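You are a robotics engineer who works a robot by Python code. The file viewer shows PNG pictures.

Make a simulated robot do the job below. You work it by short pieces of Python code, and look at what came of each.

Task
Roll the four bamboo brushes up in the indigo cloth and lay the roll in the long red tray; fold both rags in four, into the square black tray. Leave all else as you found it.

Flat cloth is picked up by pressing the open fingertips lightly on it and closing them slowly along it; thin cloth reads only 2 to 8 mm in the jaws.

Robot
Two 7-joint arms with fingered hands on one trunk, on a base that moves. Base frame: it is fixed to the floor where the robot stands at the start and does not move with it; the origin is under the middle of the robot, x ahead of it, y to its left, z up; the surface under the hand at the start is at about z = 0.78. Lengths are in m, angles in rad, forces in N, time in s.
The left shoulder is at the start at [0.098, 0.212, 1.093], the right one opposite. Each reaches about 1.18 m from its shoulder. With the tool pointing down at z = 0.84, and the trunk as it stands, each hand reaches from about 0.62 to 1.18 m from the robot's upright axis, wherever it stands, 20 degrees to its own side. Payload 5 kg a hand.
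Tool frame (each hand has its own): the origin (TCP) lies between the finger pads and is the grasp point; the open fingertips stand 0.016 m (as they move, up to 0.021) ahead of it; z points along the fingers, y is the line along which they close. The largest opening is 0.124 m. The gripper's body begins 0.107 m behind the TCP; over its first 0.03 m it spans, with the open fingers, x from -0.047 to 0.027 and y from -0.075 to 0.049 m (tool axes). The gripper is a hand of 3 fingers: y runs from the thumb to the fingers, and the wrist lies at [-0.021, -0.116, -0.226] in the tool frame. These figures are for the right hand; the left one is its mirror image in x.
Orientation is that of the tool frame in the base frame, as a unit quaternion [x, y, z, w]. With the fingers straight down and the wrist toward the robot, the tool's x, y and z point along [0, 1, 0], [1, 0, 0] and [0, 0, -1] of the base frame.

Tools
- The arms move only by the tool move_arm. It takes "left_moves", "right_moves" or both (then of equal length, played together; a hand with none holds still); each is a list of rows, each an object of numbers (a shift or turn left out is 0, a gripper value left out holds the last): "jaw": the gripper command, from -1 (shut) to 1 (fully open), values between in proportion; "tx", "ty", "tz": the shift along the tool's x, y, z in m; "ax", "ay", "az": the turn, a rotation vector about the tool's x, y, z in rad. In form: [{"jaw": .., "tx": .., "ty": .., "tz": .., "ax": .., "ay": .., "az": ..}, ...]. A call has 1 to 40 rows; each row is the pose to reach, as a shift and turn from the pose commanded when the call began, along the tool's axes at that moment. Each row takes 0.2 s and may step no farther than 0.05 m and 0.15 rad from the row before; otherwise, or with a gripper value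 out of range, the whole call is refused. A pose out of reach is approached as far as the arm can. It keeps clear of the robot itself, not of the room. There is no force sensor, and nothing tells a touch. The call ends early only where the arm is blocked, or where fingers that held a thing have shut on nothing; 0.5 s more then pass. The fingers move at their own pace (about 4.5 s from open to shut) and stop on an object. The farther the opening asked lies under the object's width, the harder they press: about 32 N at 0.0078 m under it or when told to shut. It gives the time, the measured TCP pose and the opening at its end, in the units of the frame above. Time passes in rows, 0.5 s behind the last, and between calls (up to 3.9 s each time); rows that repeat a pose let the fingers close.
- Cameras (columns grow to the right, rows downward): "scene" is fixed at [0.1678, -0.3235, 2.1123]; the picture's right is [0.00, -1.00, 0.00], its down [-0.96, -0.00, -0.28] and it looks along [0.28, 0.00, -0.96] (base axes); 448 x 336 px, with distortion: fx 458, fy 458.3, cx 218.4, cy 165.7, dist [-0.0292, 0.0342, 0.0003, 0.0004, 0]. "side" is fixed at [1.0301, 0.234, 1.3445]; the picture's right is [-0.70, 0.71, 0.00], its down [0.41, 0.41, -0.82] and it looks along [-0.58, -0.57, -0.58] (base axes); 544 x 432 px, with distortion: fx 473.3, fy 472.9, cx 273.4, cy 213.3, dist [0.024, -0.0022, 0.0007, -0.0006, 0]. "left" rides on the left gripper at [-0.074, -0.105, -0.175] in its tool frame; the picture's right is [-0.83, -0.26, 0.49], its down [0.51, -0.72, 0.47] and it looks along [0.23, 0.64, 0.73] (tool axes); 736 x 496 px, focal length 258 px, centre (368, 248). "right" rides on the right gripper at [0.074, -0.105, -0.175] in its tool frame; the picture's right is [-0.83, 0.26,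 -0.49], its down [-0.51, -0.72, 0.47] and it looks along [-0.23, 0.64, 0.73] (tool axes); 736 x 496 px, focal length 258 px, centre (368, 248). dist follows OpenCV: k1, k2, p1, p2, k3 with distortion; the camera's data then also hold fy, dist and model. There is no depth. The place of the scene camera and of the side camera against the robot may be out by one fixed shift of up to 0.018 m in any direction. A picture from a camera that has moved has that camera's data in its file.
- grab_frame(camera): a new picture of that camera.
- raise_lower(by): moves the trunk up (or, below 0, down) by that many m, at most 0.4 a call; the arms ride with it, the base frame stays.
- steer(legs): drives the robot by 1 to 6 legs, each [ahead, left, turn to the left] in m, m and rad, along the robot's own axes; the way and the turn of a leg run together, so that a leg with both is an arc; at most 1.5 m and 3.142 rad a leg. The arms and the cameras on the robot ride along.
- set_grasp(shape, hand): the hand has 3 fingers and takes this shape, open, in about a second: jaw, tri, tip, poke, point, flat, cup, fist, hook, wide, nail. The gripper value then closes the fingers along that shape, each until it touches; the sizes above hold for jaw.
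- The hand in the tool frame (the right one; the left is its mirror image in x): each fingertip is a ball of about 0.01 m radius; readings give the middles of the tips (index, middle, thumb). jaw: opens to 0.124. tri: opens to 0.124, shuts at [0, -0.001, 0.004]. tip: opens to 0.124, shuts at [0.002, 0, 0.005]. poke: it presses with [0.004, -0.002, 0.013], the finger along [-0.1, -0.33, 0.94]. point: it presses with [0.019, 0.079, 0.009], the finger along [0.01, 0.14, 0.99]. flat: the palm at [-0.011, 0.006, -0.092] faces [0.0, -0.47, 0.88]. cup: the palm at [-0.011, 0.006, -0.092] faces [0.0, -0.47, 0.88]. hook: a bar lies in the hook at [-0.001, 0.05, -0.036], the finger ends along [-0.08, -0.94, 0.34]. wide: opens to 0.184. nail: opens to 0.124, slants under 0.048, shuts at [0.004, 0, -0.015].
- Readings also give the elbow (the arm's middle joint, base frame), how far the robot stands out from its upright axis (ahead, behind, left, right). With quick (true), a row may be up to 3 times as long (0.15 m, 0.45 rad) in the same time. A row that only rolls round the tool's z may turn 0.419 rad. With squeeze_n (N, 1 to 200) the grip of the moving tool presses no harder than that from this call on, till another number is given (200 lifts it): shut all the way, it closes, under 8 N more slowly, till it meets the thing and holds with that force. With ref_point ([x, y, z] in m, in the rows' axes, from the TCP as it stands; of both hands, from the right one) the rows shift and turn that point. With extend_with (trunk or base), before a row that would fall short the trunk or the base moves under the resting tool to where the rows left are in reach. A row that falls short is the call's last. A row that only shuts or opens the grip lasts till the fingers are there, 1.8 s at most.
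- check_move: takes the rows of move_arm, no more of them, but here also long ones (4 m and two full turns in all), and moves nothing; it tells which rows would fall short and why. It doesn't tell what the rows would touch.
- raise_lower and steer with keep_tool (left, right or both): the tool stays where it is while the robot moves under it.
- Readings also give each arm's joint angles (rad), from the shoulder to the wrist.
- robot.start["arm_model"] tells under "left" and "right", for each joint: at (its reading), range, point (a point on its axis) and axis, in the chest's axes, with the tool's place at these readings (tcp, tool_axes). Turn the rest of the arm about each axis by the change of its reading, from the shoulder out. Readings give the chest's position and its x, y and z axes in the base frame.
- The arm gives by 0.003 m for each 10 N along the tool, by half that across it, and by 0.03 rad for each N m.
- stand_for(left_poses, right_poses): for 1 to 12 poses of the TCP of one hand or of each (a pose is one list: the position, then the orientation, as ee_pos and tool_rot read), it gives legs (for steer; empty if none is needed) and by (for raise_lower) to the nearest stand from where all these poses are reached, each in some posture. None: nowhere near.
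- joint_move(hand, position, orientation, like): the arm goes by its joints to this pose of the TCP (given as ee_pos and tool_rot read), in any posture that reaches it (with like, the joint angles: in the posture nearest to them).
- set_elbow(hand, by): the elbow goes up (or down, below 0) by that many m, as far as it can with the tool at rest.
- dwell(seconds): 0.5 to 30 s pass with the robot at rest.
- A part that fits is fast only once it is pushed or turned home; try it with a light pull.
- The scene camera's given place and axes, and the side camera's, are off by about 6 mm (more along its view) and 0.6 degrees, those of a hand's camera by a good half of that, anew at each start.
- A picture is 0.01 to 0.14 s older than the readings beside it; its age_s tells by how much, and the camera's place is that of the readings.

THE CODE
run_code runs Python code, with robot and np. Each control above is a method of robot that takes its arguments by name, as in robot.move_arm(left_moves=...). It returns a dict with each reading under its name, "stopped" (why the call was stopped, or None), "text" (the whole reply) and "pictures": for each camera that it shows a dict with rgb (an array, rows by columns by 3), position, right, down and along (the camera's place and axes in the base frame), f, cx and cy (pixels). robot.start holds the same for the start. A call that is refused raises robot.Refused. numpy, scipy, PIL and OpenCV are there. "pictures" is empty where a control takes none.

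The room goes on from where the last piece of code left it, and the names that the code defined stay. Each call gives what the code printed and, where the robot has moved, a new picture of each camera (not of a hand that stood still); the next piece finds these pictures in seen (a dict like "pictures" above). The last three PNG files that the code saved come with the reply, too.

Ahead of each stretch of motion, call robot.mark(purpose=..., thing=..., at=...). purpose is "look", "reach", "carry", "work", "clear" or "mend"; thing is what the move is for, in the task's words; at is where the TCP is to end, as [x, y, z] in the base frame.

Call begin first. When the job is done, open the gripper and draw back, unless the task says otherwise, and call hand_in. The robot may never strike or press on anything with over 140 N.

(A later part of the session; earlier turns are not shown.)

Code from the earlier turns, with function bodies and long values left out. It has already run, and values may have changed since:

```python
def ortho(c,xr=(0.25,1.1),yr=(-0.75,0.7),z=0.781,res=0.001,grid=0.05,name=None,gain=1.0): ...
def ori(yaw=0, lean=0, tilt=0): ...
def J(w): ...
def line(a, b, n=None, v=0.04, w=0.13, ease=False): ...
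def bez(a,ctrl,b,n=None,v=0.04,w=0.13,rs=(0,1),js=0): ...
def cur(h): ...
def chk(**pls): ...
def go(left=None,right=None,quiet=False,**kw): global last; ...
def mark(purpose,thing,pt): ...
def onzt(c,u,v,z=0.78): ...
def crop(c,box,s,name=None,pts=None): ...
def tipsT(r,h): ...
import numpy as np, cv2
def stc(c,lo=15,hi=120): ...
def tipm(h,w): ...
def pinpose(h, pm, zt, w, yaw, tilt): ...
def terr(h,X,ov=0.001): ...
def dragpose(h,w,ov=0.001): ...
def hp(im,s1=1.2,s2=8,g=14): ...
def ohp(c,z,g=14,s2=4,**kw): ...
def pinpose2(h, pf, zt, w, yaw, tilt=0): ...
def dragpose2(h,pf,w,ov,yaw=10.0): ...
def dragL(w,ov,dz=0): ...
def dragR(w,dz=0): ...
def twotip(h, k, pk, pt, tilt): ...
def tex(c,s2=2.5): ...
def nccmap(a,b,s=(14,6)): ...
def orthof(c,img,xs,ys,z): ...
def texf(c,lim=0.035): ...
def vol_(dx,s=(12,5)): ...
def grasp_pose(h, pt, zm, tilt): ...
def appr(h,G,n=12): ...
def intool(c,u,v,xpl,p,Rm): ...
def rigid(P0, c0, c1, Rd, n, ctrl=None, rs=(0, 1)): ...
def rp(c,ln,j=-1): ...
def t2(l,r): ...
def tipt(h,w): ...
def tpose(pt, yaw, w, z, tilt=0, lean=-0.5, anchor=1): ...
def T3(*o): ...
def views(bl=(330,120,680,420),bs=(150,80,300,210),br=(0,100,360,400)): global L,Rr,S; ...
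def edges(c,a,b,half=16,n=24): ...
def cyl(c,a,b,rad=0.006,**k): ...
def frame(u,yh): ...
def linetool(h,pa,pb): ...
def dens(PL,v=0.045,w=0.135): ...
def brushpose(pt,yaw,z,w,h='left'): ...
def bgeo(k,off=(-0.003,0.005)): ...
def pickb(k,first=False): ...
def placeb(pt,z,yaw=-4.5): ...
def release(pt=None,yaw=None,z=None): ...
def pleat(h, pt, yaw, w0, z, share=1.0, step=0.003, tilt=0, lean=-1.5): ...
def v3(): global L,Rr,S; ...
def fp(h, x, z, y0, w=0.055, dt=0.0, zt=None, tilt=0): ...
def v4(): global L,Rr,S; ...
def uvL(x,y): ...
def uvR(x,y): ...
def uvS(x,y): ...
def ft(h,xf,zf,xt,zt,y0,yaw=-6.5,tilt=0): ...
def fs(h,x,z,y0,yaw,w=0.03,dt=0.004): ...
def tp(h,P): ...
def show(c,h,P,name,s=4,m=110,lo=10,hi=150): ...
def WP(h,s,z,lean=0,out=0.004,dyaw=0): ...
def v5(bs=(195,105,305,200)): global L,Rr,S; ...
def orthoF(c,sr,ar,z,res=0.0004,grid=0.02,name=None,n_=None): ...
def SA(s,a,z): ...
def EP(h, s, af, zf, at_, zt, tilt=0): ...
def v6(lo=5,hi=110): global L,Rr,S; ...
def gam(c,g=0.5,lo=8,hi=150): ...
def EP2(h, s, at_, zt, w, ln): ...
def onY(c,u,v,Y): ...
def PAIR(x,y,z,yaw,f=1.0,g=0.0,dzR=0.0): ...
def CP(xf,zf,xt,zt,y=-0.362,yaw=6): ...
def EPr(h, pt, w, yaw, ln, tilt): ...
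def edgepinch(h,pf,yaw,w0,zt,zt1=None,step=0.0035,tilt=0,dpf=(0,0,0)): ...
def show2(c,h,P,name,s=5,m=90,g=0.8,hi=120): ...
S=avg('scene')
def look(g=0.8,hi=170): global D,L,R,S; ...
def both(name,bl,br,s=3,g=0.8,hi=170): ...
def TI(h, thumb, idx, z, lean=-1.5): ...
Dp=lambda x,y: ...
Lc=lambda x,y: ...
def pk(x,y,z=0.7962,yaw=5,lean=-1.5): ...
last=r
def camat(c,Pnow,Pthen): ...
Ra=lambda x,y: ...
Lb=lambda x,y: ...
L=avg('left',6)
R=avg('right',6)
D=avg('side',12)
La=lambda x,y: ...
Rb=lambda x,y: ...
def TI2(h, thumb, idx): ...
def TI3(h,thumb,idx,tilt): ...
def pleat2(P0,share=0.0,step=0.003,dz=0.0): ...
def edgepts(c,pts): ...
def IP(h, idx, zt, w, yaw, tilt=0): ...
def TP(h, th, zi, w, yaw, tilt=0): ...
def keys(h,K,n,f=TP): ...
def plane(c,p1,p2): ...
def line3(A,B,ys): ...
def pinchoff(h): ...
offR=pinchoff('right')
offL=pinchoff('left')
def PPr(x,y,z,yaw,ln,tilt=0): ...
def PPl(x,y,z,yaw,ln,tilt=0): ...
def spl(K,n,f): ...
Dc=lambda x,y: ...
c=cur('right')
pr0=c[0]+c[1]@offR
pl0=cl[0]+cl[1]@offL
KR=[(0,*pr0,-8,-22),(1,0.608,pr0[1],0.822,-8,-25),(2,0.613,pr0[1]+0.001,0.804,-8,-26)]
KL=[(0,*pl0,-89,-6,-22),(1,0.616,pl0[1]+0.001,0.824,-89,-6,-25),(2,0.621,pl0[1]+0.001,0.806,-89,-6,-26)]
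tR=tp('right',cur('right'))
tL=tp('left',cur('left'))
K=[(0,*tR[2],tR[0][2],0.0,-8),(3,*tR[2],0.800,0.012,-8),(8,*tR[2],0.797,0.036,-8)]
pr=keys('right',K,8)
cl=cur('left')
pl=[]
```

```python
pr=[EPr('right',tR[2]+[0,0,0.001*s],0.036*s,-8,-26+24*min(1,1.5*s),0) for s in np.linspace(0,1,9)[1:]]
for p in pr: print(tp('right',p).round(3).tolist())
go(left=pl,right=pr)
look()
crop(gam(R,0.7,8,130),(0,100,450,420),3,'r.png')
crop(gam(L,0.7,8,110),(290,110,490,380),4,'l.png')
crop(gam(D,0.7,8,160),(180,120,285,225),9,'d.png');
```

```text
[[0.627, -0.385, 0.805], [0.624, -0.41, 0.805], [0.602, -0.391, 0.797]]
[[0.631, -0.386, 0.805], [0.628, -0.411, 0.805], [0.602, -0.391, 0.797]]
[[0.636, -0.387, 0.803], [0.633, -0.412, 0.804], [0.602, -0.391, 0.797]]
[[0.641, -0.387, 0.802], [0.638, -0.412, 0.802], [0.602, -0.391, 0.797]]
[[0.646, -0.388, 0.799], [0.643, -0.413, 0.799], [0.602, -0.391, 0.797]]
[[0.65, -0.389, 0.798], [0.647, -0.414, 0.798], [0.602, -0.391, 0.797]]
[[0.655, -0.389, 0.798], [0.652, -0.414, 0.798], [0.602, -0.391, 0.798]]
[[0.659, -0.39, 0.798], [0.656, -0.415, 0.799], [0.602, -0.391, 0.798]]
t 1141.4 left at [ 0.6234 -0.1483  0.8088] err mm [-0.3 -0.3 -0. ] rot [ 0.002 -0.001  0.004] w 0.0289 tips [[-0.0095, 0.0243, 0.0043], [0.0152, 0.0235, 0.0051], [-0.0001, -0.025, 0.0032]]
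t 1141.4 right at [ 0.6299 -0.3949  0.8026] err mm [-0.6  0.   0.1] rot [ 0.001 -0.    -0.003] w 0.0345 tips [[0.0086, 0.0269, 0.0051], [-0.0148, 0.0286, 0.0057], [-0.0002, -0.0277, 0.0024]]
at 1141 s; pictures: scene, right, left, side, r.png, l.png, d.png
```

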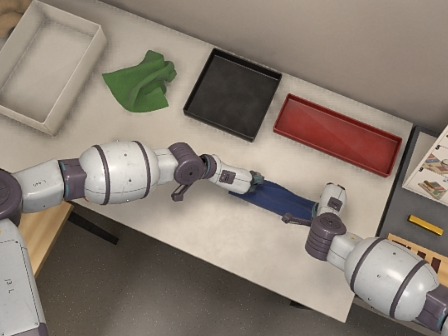

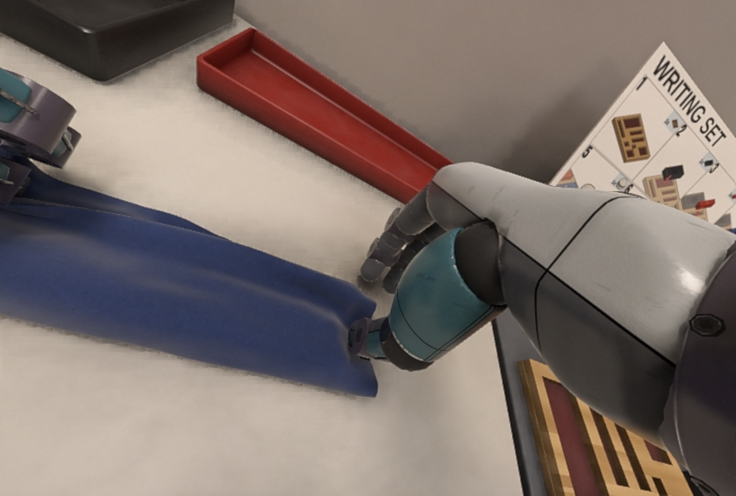

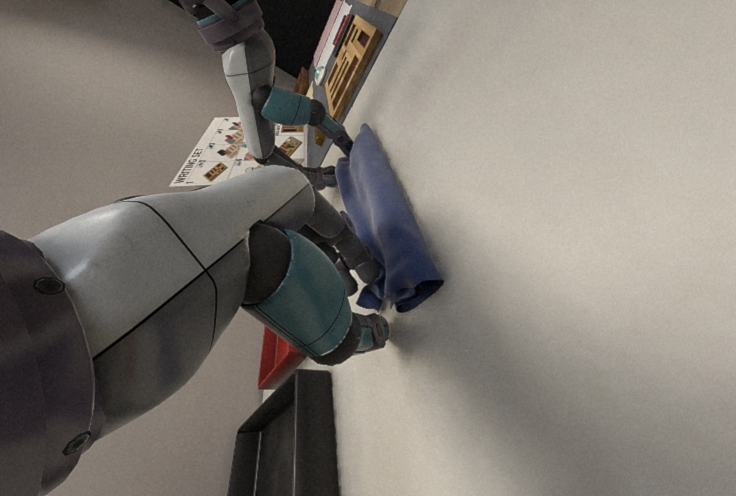

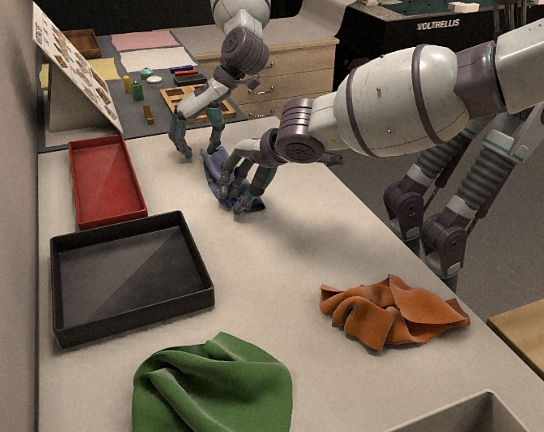

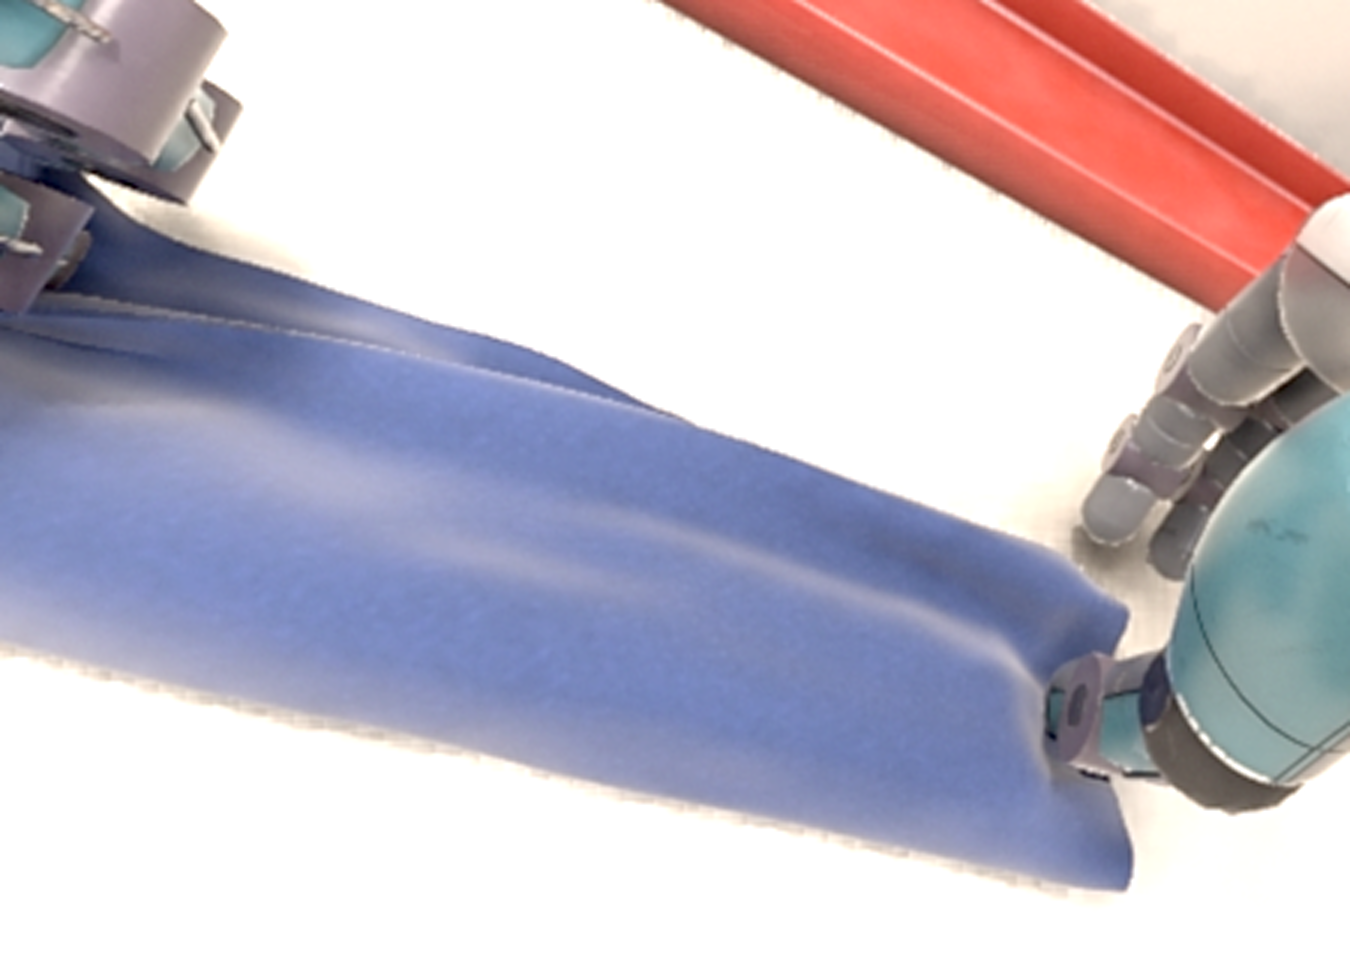

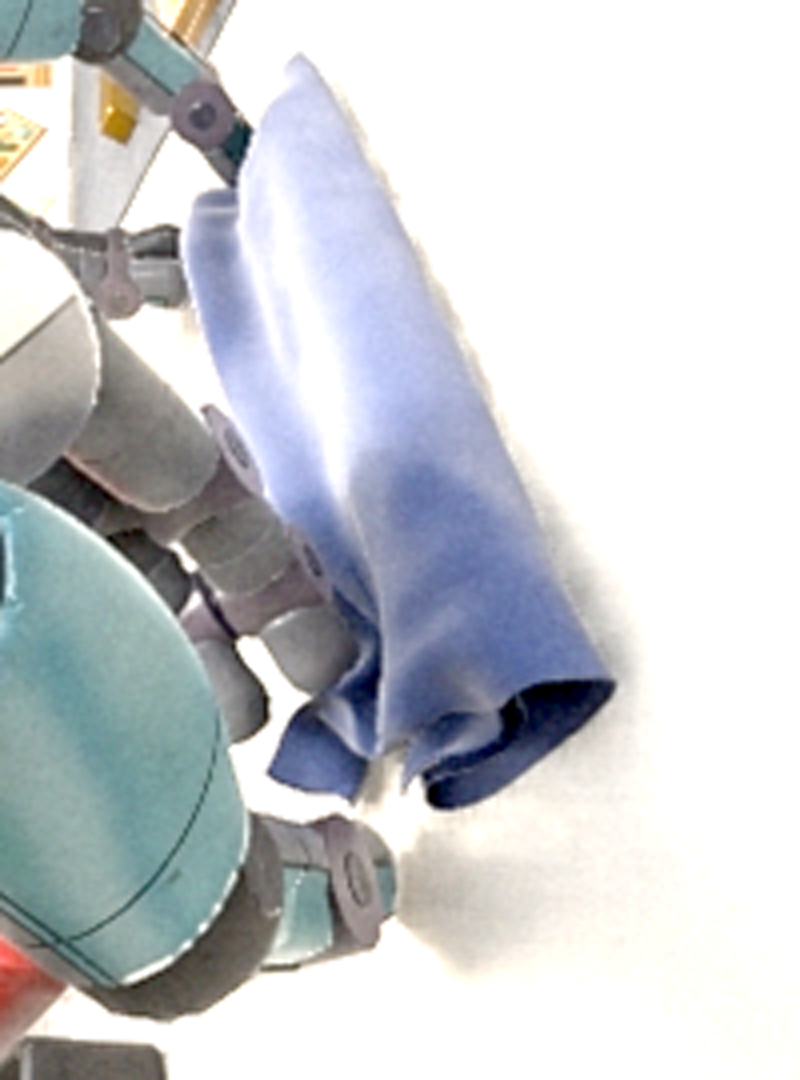

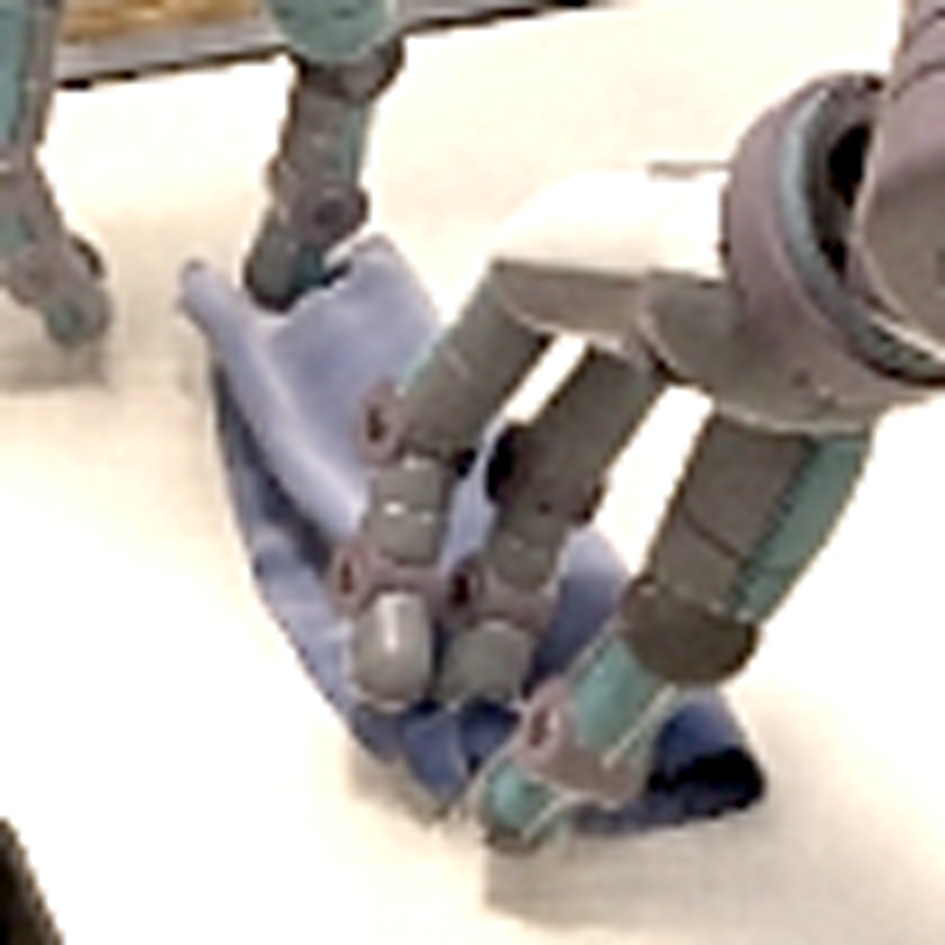

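```python
cl=cur('left');c=cur('right')
Pl=(np.array([0.625,-0.075,0.85]),ori(-89,-10,-5),J(0.034))
Pr=(np.array([0.597,-0.275,0.86]),ori(0,-2,0),J(0.07))
pl=bez(cl,[cl[0]+[0,0.0,0.04]],Pl,n=9)
pr=bez(c,[c[0]+[0,0,0.06],Pr[0]+[0,-0.05,0.005]],Pr,n=11,js=0.25)
chk(left=pl,right=pr)
mark('reach','roll of brushes',[0.597,-0.275,0.80])
go(left=pl,right=pr)
look()
crop(gam(R,0.7,8,130),(50,150,500,480),3,'r.png')
crop(gam(L,0.7,8,110),(270,130,470,350),5,'l.png')
crop(gam(D,0.7,8,160),(180,120,285,225),9,'d.png');
```

```text
CHECK every row is in reach
left fingertips at the last pose, as now bent (base frame): [[0.525, -0.339, 0.848], [0.547, -0.348, 0.85], [0.552, -0.297, 0.843]]
right fingertips at the last pose, as now bent (base frame): [[0.465, -0.494, 0.856], [0.456, -0.516, 0.856], [0.411, -0.48, 0.856]]
t 1144.0 left at [ 0.6246 -0.0755  0.8501] err mm [-0.4 -0.5  0.1] rot [-0.003 -0.004 -0.002] w 0.0345 tips [[-0.0091, 0.0274, 0.0051], [0.0154, 0.0269, 0.0047], [0.0003, -0.0279, 0.0036]]
t 1144.0 right at [ 0.597  -0.2745  0.8597] err mm [-0.   0.5 -0.3] rot [-0.002 -0.002 -0.003] w 0.0673 tips [[0.009, 0.0448, 0.0049], [-0.0152, 0.0442, 0.0053], [-0.0009, -0.0459, 0.0035]]
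at 1144 s; pictures: scene, right, left, side, r.png, l.png, d.png
```

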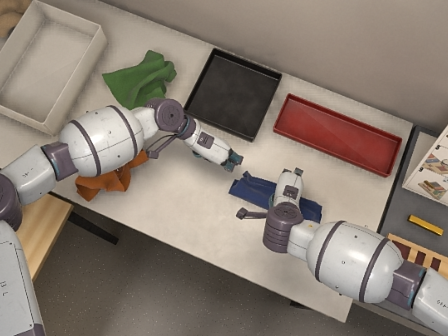

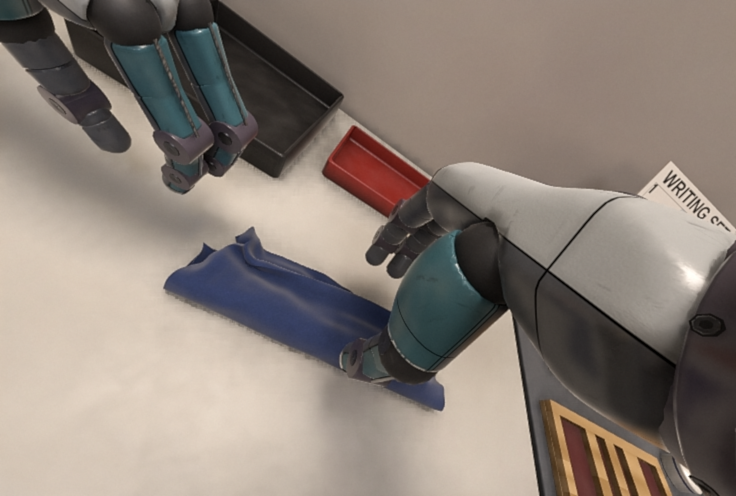

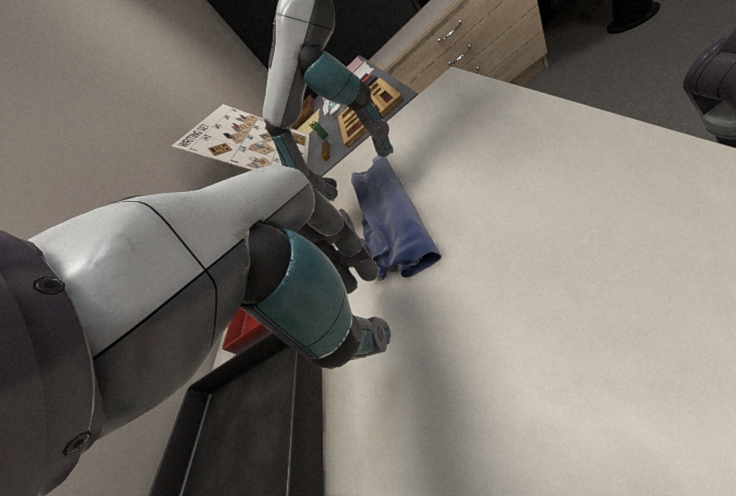

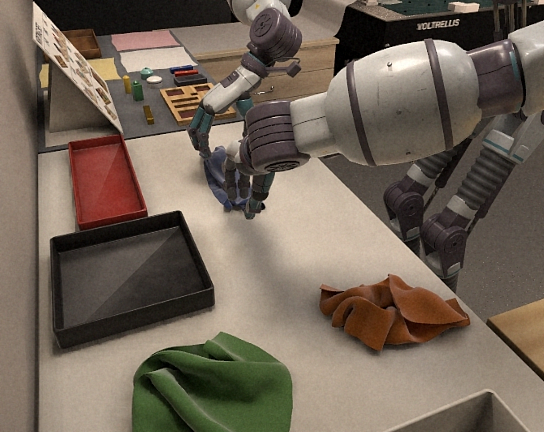

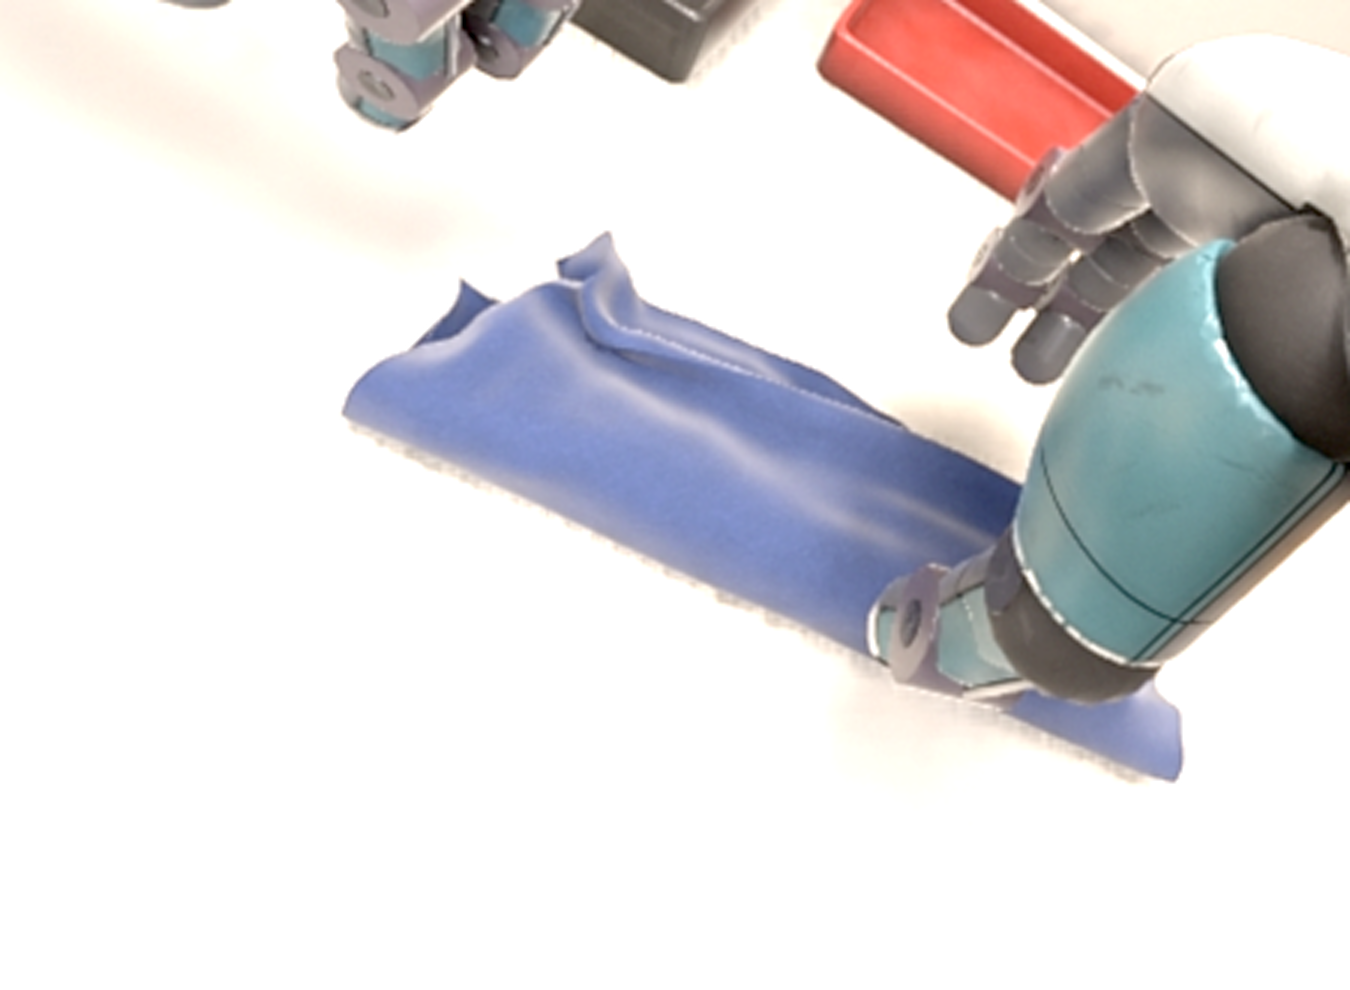

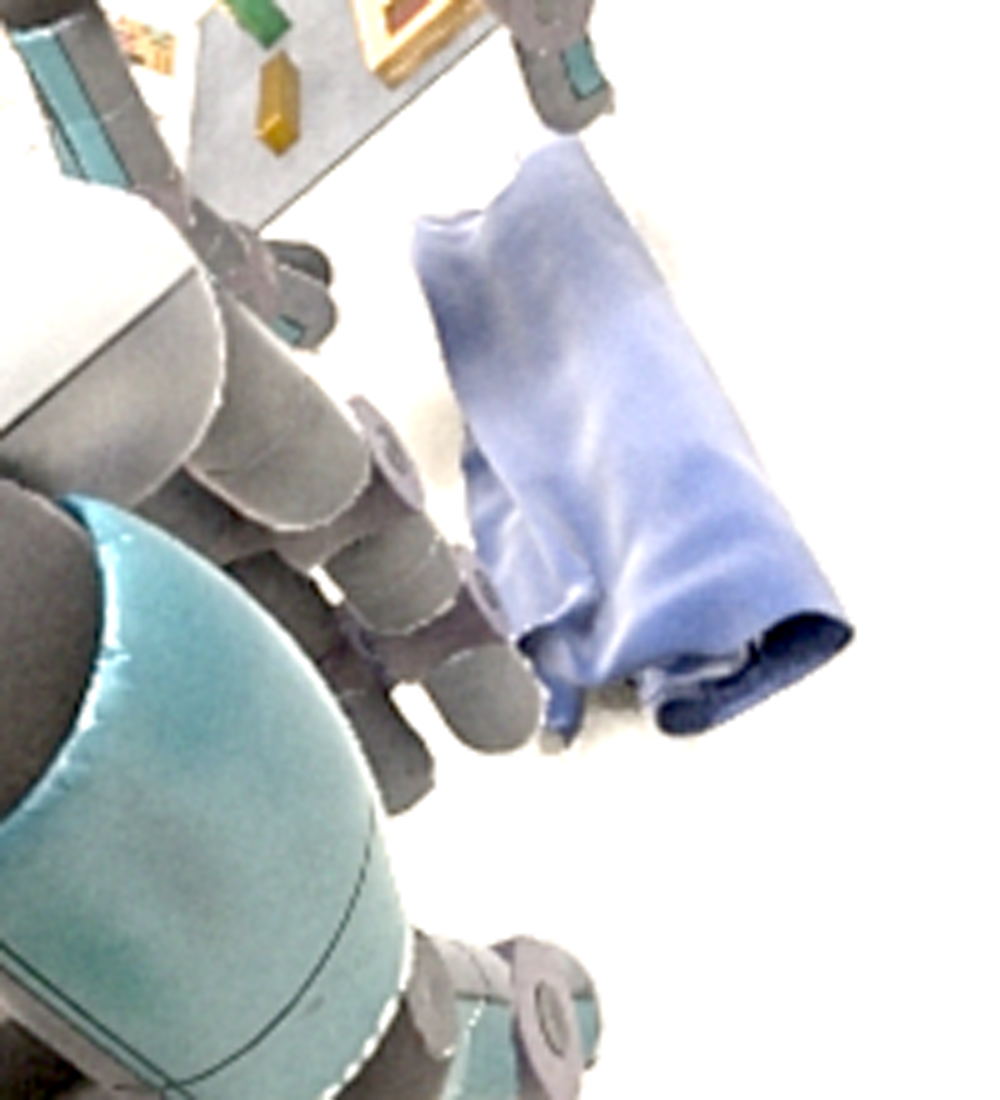

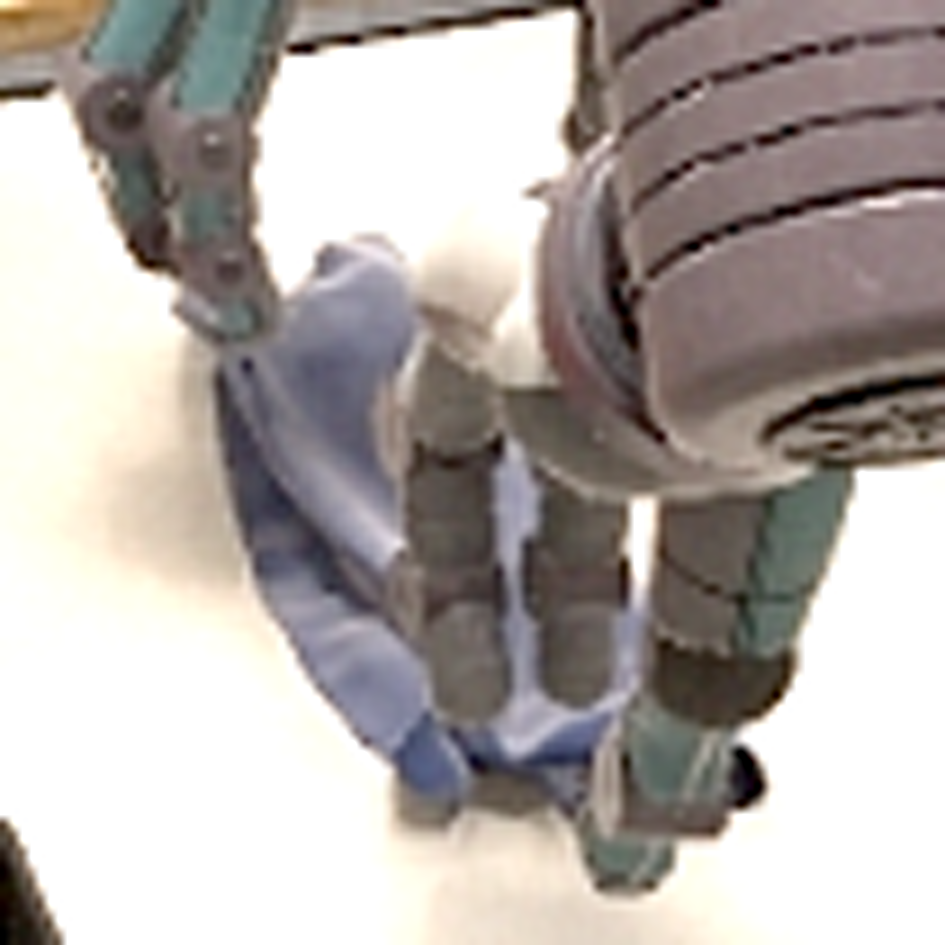

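```python
ortho(gam(S,0.7,8,200),(0.52,0.70),(-0.45,-0.11),0.795,0.0003,0.02,'s.png')
ortho(gam(R,0.7,8,130),(0.53,0.68),(-0.43,-0.12),0.795,0.00025,0.02,'r.png')
Rc=lambda x,y:(R,50+x/3,150+y/3);Lc=lambda x,y:(L,270+x/5,130+y/5)
print('near L',T3(Rc(343,412),Lc(853,632)));print('near R',T3(Rc(1178,778),Lc(575,138)))
print('ridge L',T3(Rc(612,330),Lc(580,590)))
print('ridge',line3(plane(R,Rc(700,355)[1:],Rc(1000,472)[1:]),plane(L,Lc(418,265)[1:],Lc(500,470)[1:]),[-0.24,-0.28,-0.35]))
print('near sil',line3(plane(R,Rc(400,437)[1:],Rc(850,645)[1:]),plane(L,Lc(620,220)[1:],Lc(800,530)[1:]),[-0.2,-0.28,-0.35]))
```

```text
near L (array([ 0.5619, -0.1295,  0.7868]), [0.0002, 0.0002])
near R (array([ 0.5681, -0.4262,  0.7795]), [0.002, 0.002])
ridge L (array([ 0.6124, -0.1741,  0.8004]), [0.0005, 0.0005])
ridge [[ 0.623  -0.24    0.8044]
 [ 0.6217 -0.28    0.8162]
 [ 0.6195 -0.35    0.8368]]
near sil [[ 0.5617 -0.2     0.7886]
 [ 0.5641 -0.28    0.7805]
 [ 0.5663 -0.35    0.7734]]
at 1144 s; pictures: s.png, r.png
```

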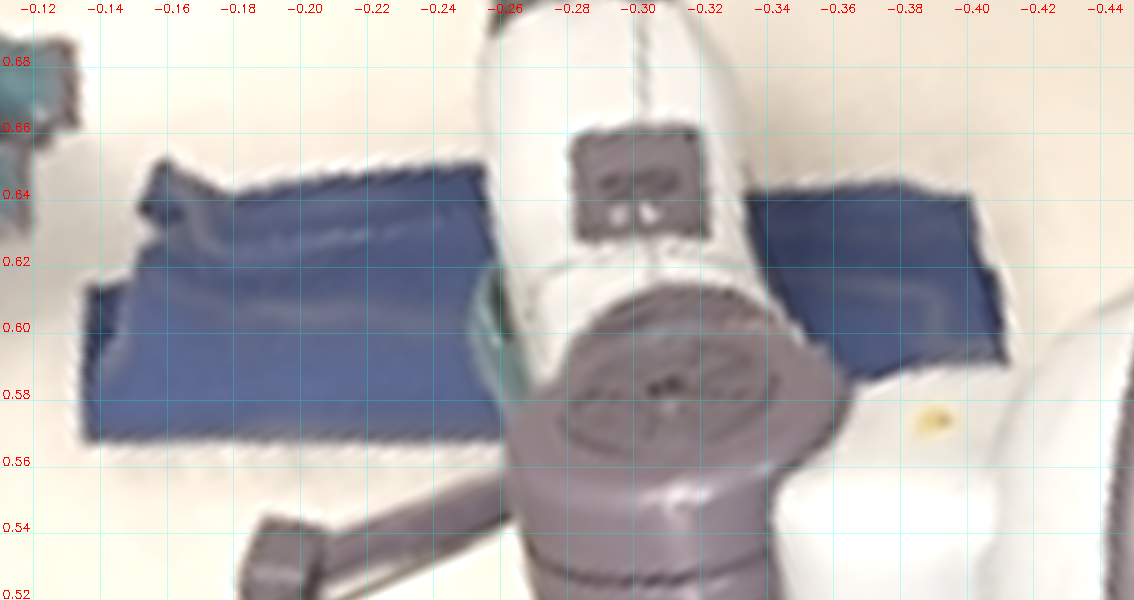

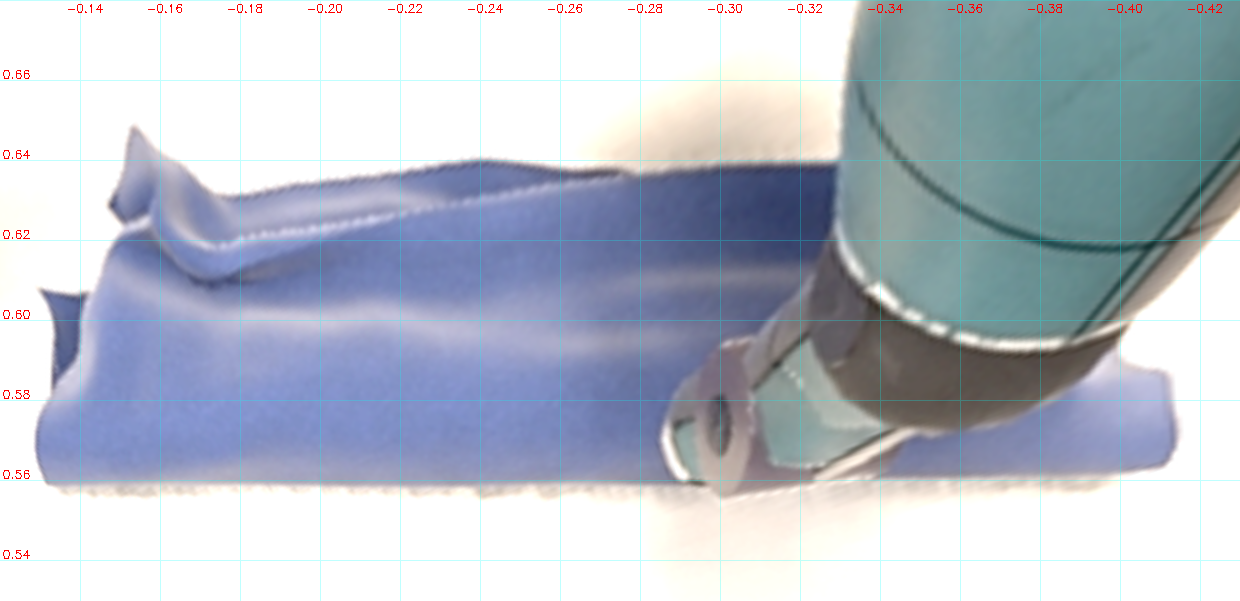

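```python
def CR(xf,zf,xt,zt,y=-0.272,yaw=0):
    d=np.hypot(xf-xt,zf-zt);w=d-0.0208
    return pinpose2('right',np.array([xf,y-0.0036,zf]),zt,w,yaw)[0]
G0=CR(0.6235,0.7965,0.5455,0.7925)
c=cur('right')
Gm=CR(0.626,0.825,0.5455,0.821)
pr=line(c,Gm,n=3)+line(Gm,G0,n=5)
mark('reach','roll of brushes',G0[0])
go(right=pr)
print(tipsT(last,'right'))
look()
crop(gam(R,0.7,8,130),(50,130,500,460),3,'r.png')
crop(gam(L,0.7,8,110),(270,130,470,350),5,'l.png');
```

```text
t 1146.0 right at [ 0.5844 -0.2719  0.7988] err mm [-0.5  0.  -0. ] rot [ 0.002  0.004 -0.004] w 0.0575 tips [[0.0087, 0.0381, 0.0046], [-0.0158, 0.0376, 0.005], [-0.0002, -0.0385, 0.0028]]
[[ 0.6227 -0.2634  0.7967]
 [ 0.6221 -0.2879  0.7963]
 [ 0.5461 -0.2719  0.7935]]
at 1146 s; pictures: scene, right, side, r.png, l.png
```

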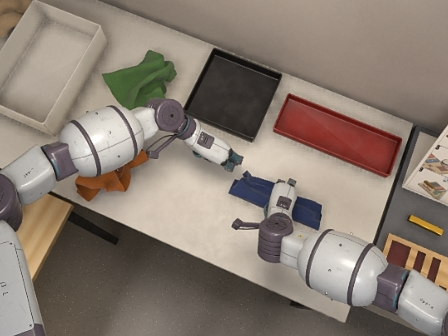

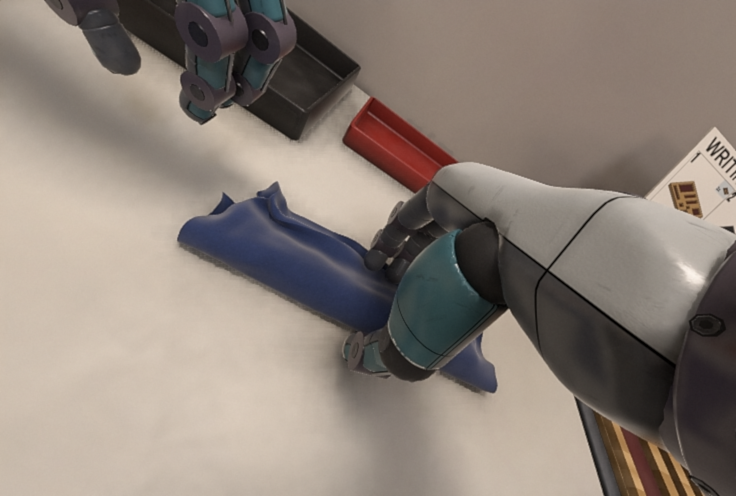

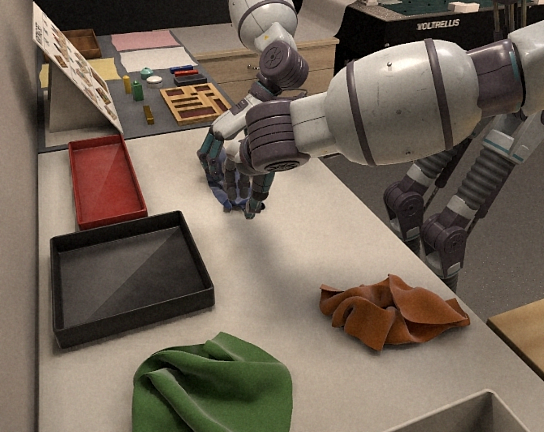

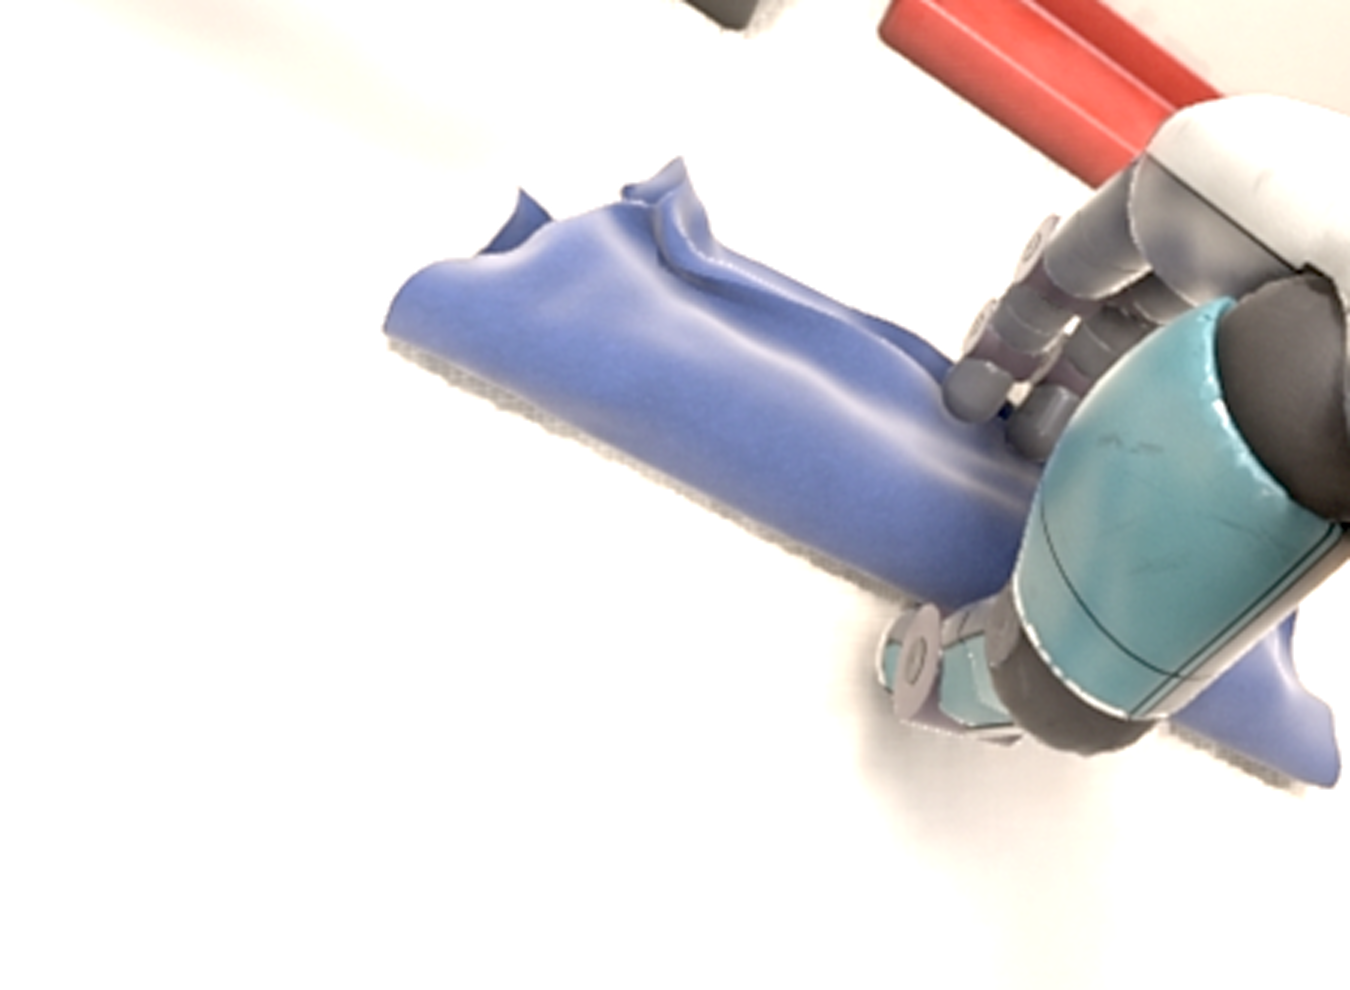

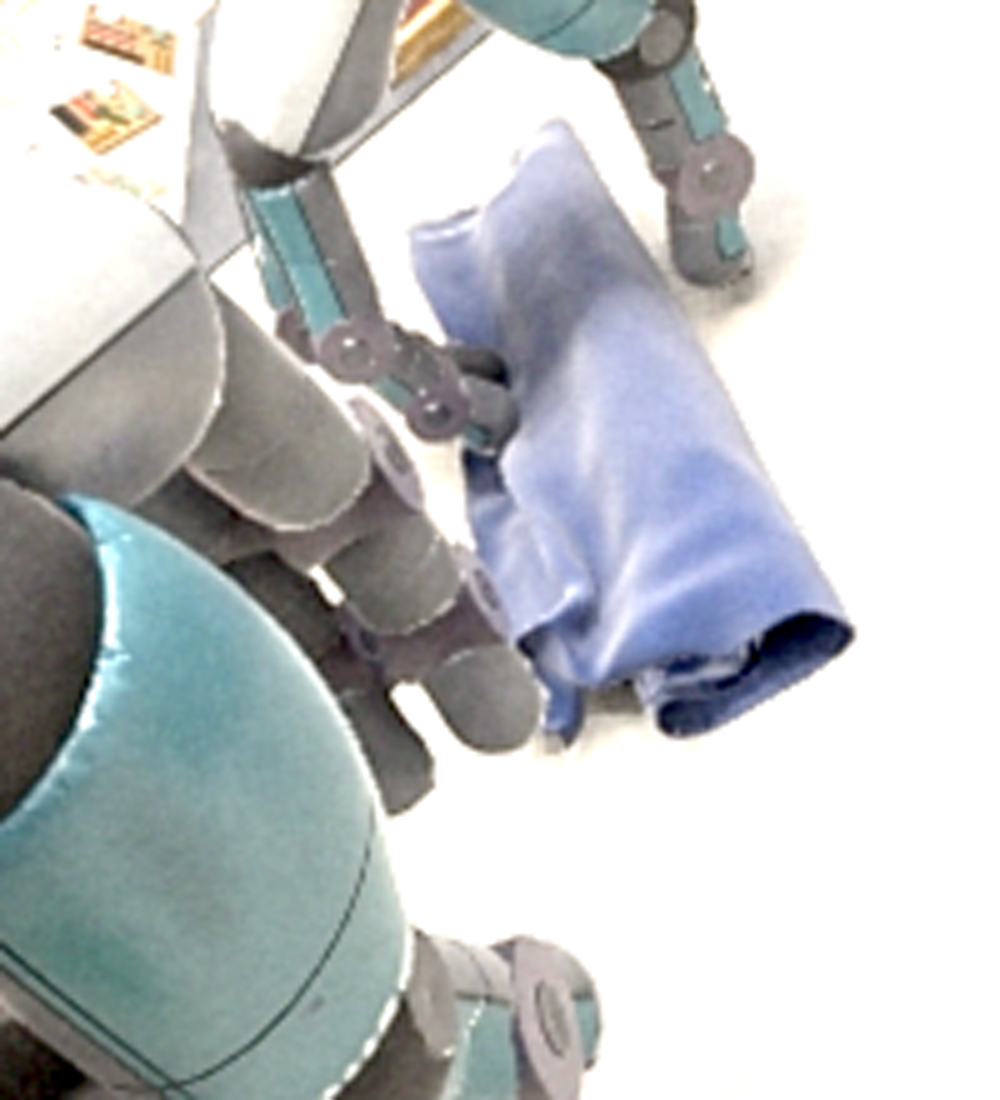

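```python
rows=[CR(0.6235-0.019*s,0.7965-0.002*min(1,4*s),0.5455+0.020*s,0.7918) for s in np.linspace(0,1,13)[1:]]
print((rows[-1][2]+1)/2*0.124)
go(right=rows+[rows[-1]]*2,squeeze_n=4)
print(tipsT(last,'right'))
look()
crop(gam(R,0.7,8,130),(50,130,500,460),3,'r.png')
crop(gam(L,0.7,8,110),(270,130,470,350),5,'l.png');
```

```text
0.0182933498180957
t 1148.9 right at [ 0.5843 -0.2718  0.799 ] err mm [-0.9  0.1  1.3] rot [-0.006 -0.001 -0.001] w 0.0355 tips [[0.0087, 0.0248, 0.0032], [-0.0153, 0.0259, 0.0037], [0.0001, -0.0262, 0.003]]
[[ 0.6093 -0.2632  0.7982]
 [ 0.6105 -0.2872  0.7979]
 [ 0.5585 -0.2717  0.7935]]
at 1152 s; pictures: scene, right, side, r.png, l.png
```

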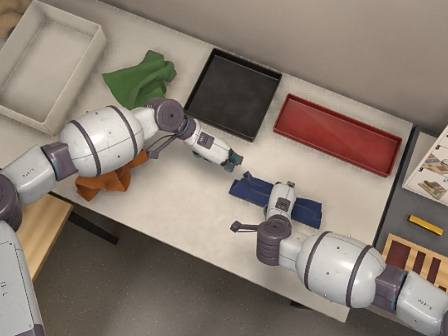

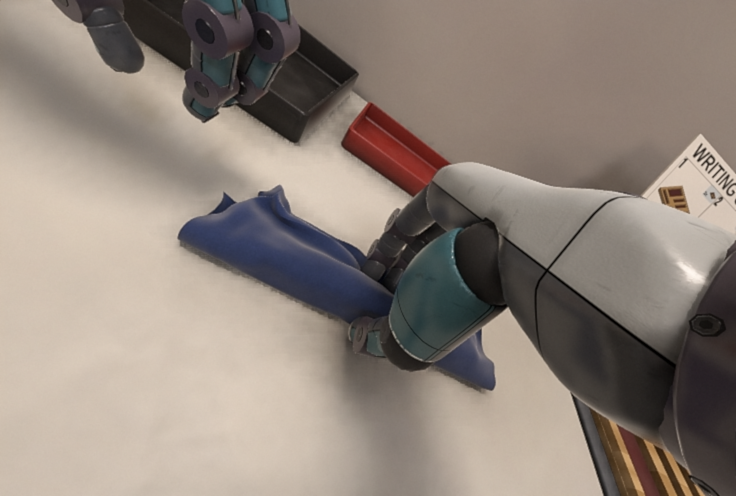

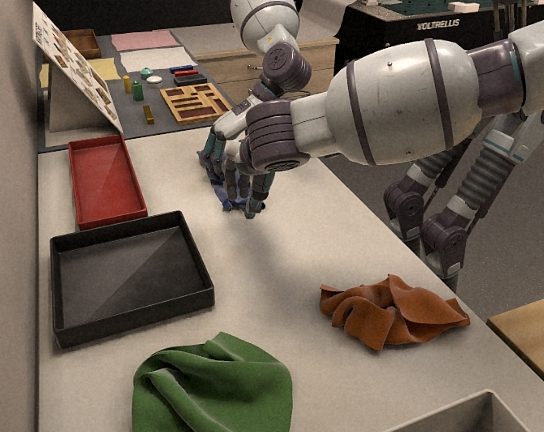

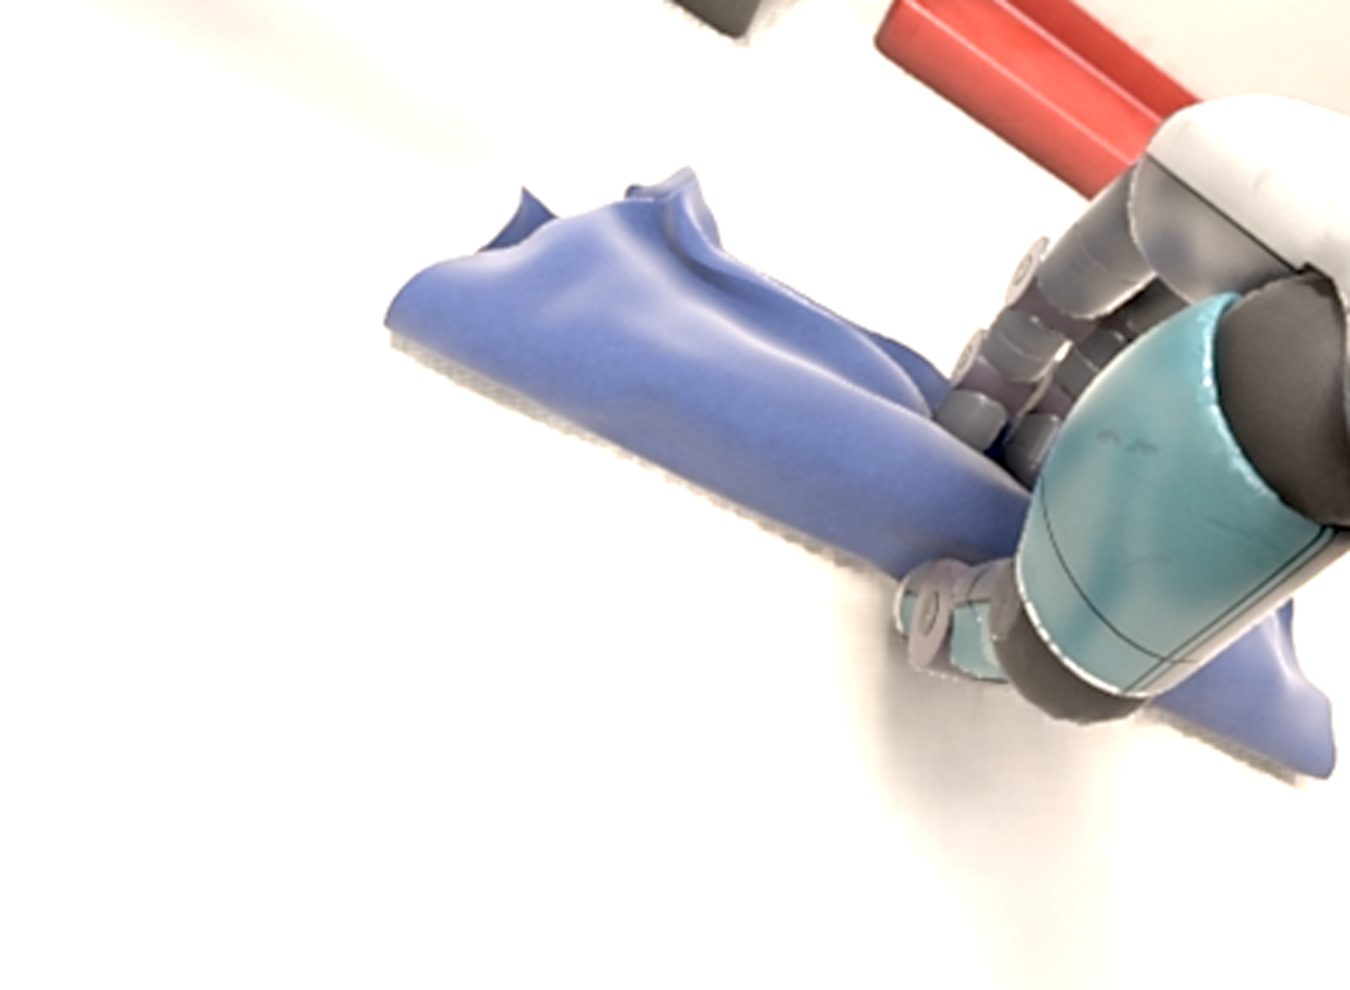

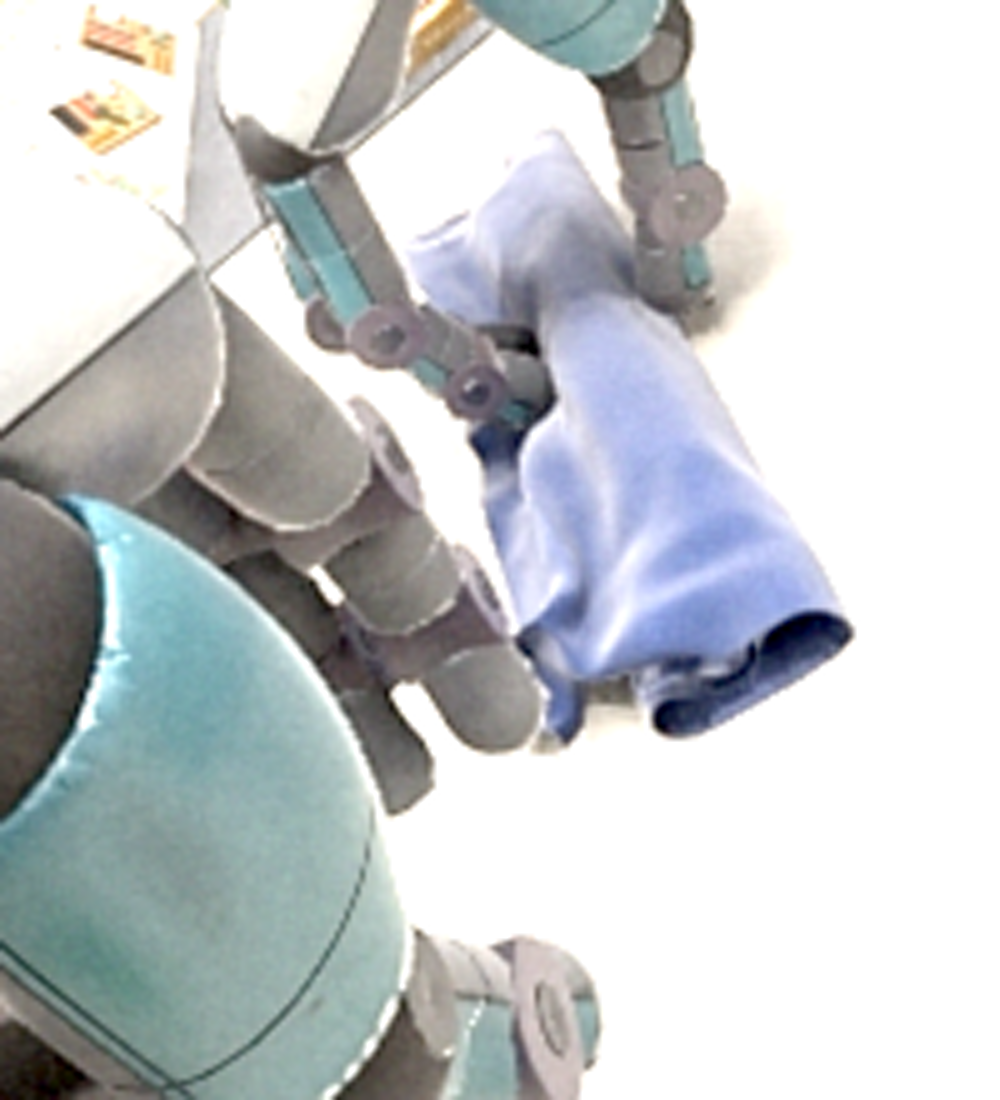

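```python
c=cur('right')
go(right=[c]*4,squeeze_n=7)
print(tipsT(last,'right'))
look()
crop(gam(L,0.7,8,110),(270,130,470,350),5,'l.png');
```

```text
t 1157.0 right at [ 0.5851 -0.2717  0.8012] err mm [-0.2  0.2  3.5] rot [-0.003 -0.005 -0.001] w 0.0285 tips [[0.0091, 0.0218, 0.0044], [-0.0154, 0.0237, 0.004], [-0.0002, -0.0235, 0.0024]]
[[ 0.6072 -0.2627  0.799 ]
 [ 0.609  -0.2872  0.7997]
 [ 0.5619 -0.2719  0.7965]]
at 1158 s; pictures: scene, right, side, l.png
```

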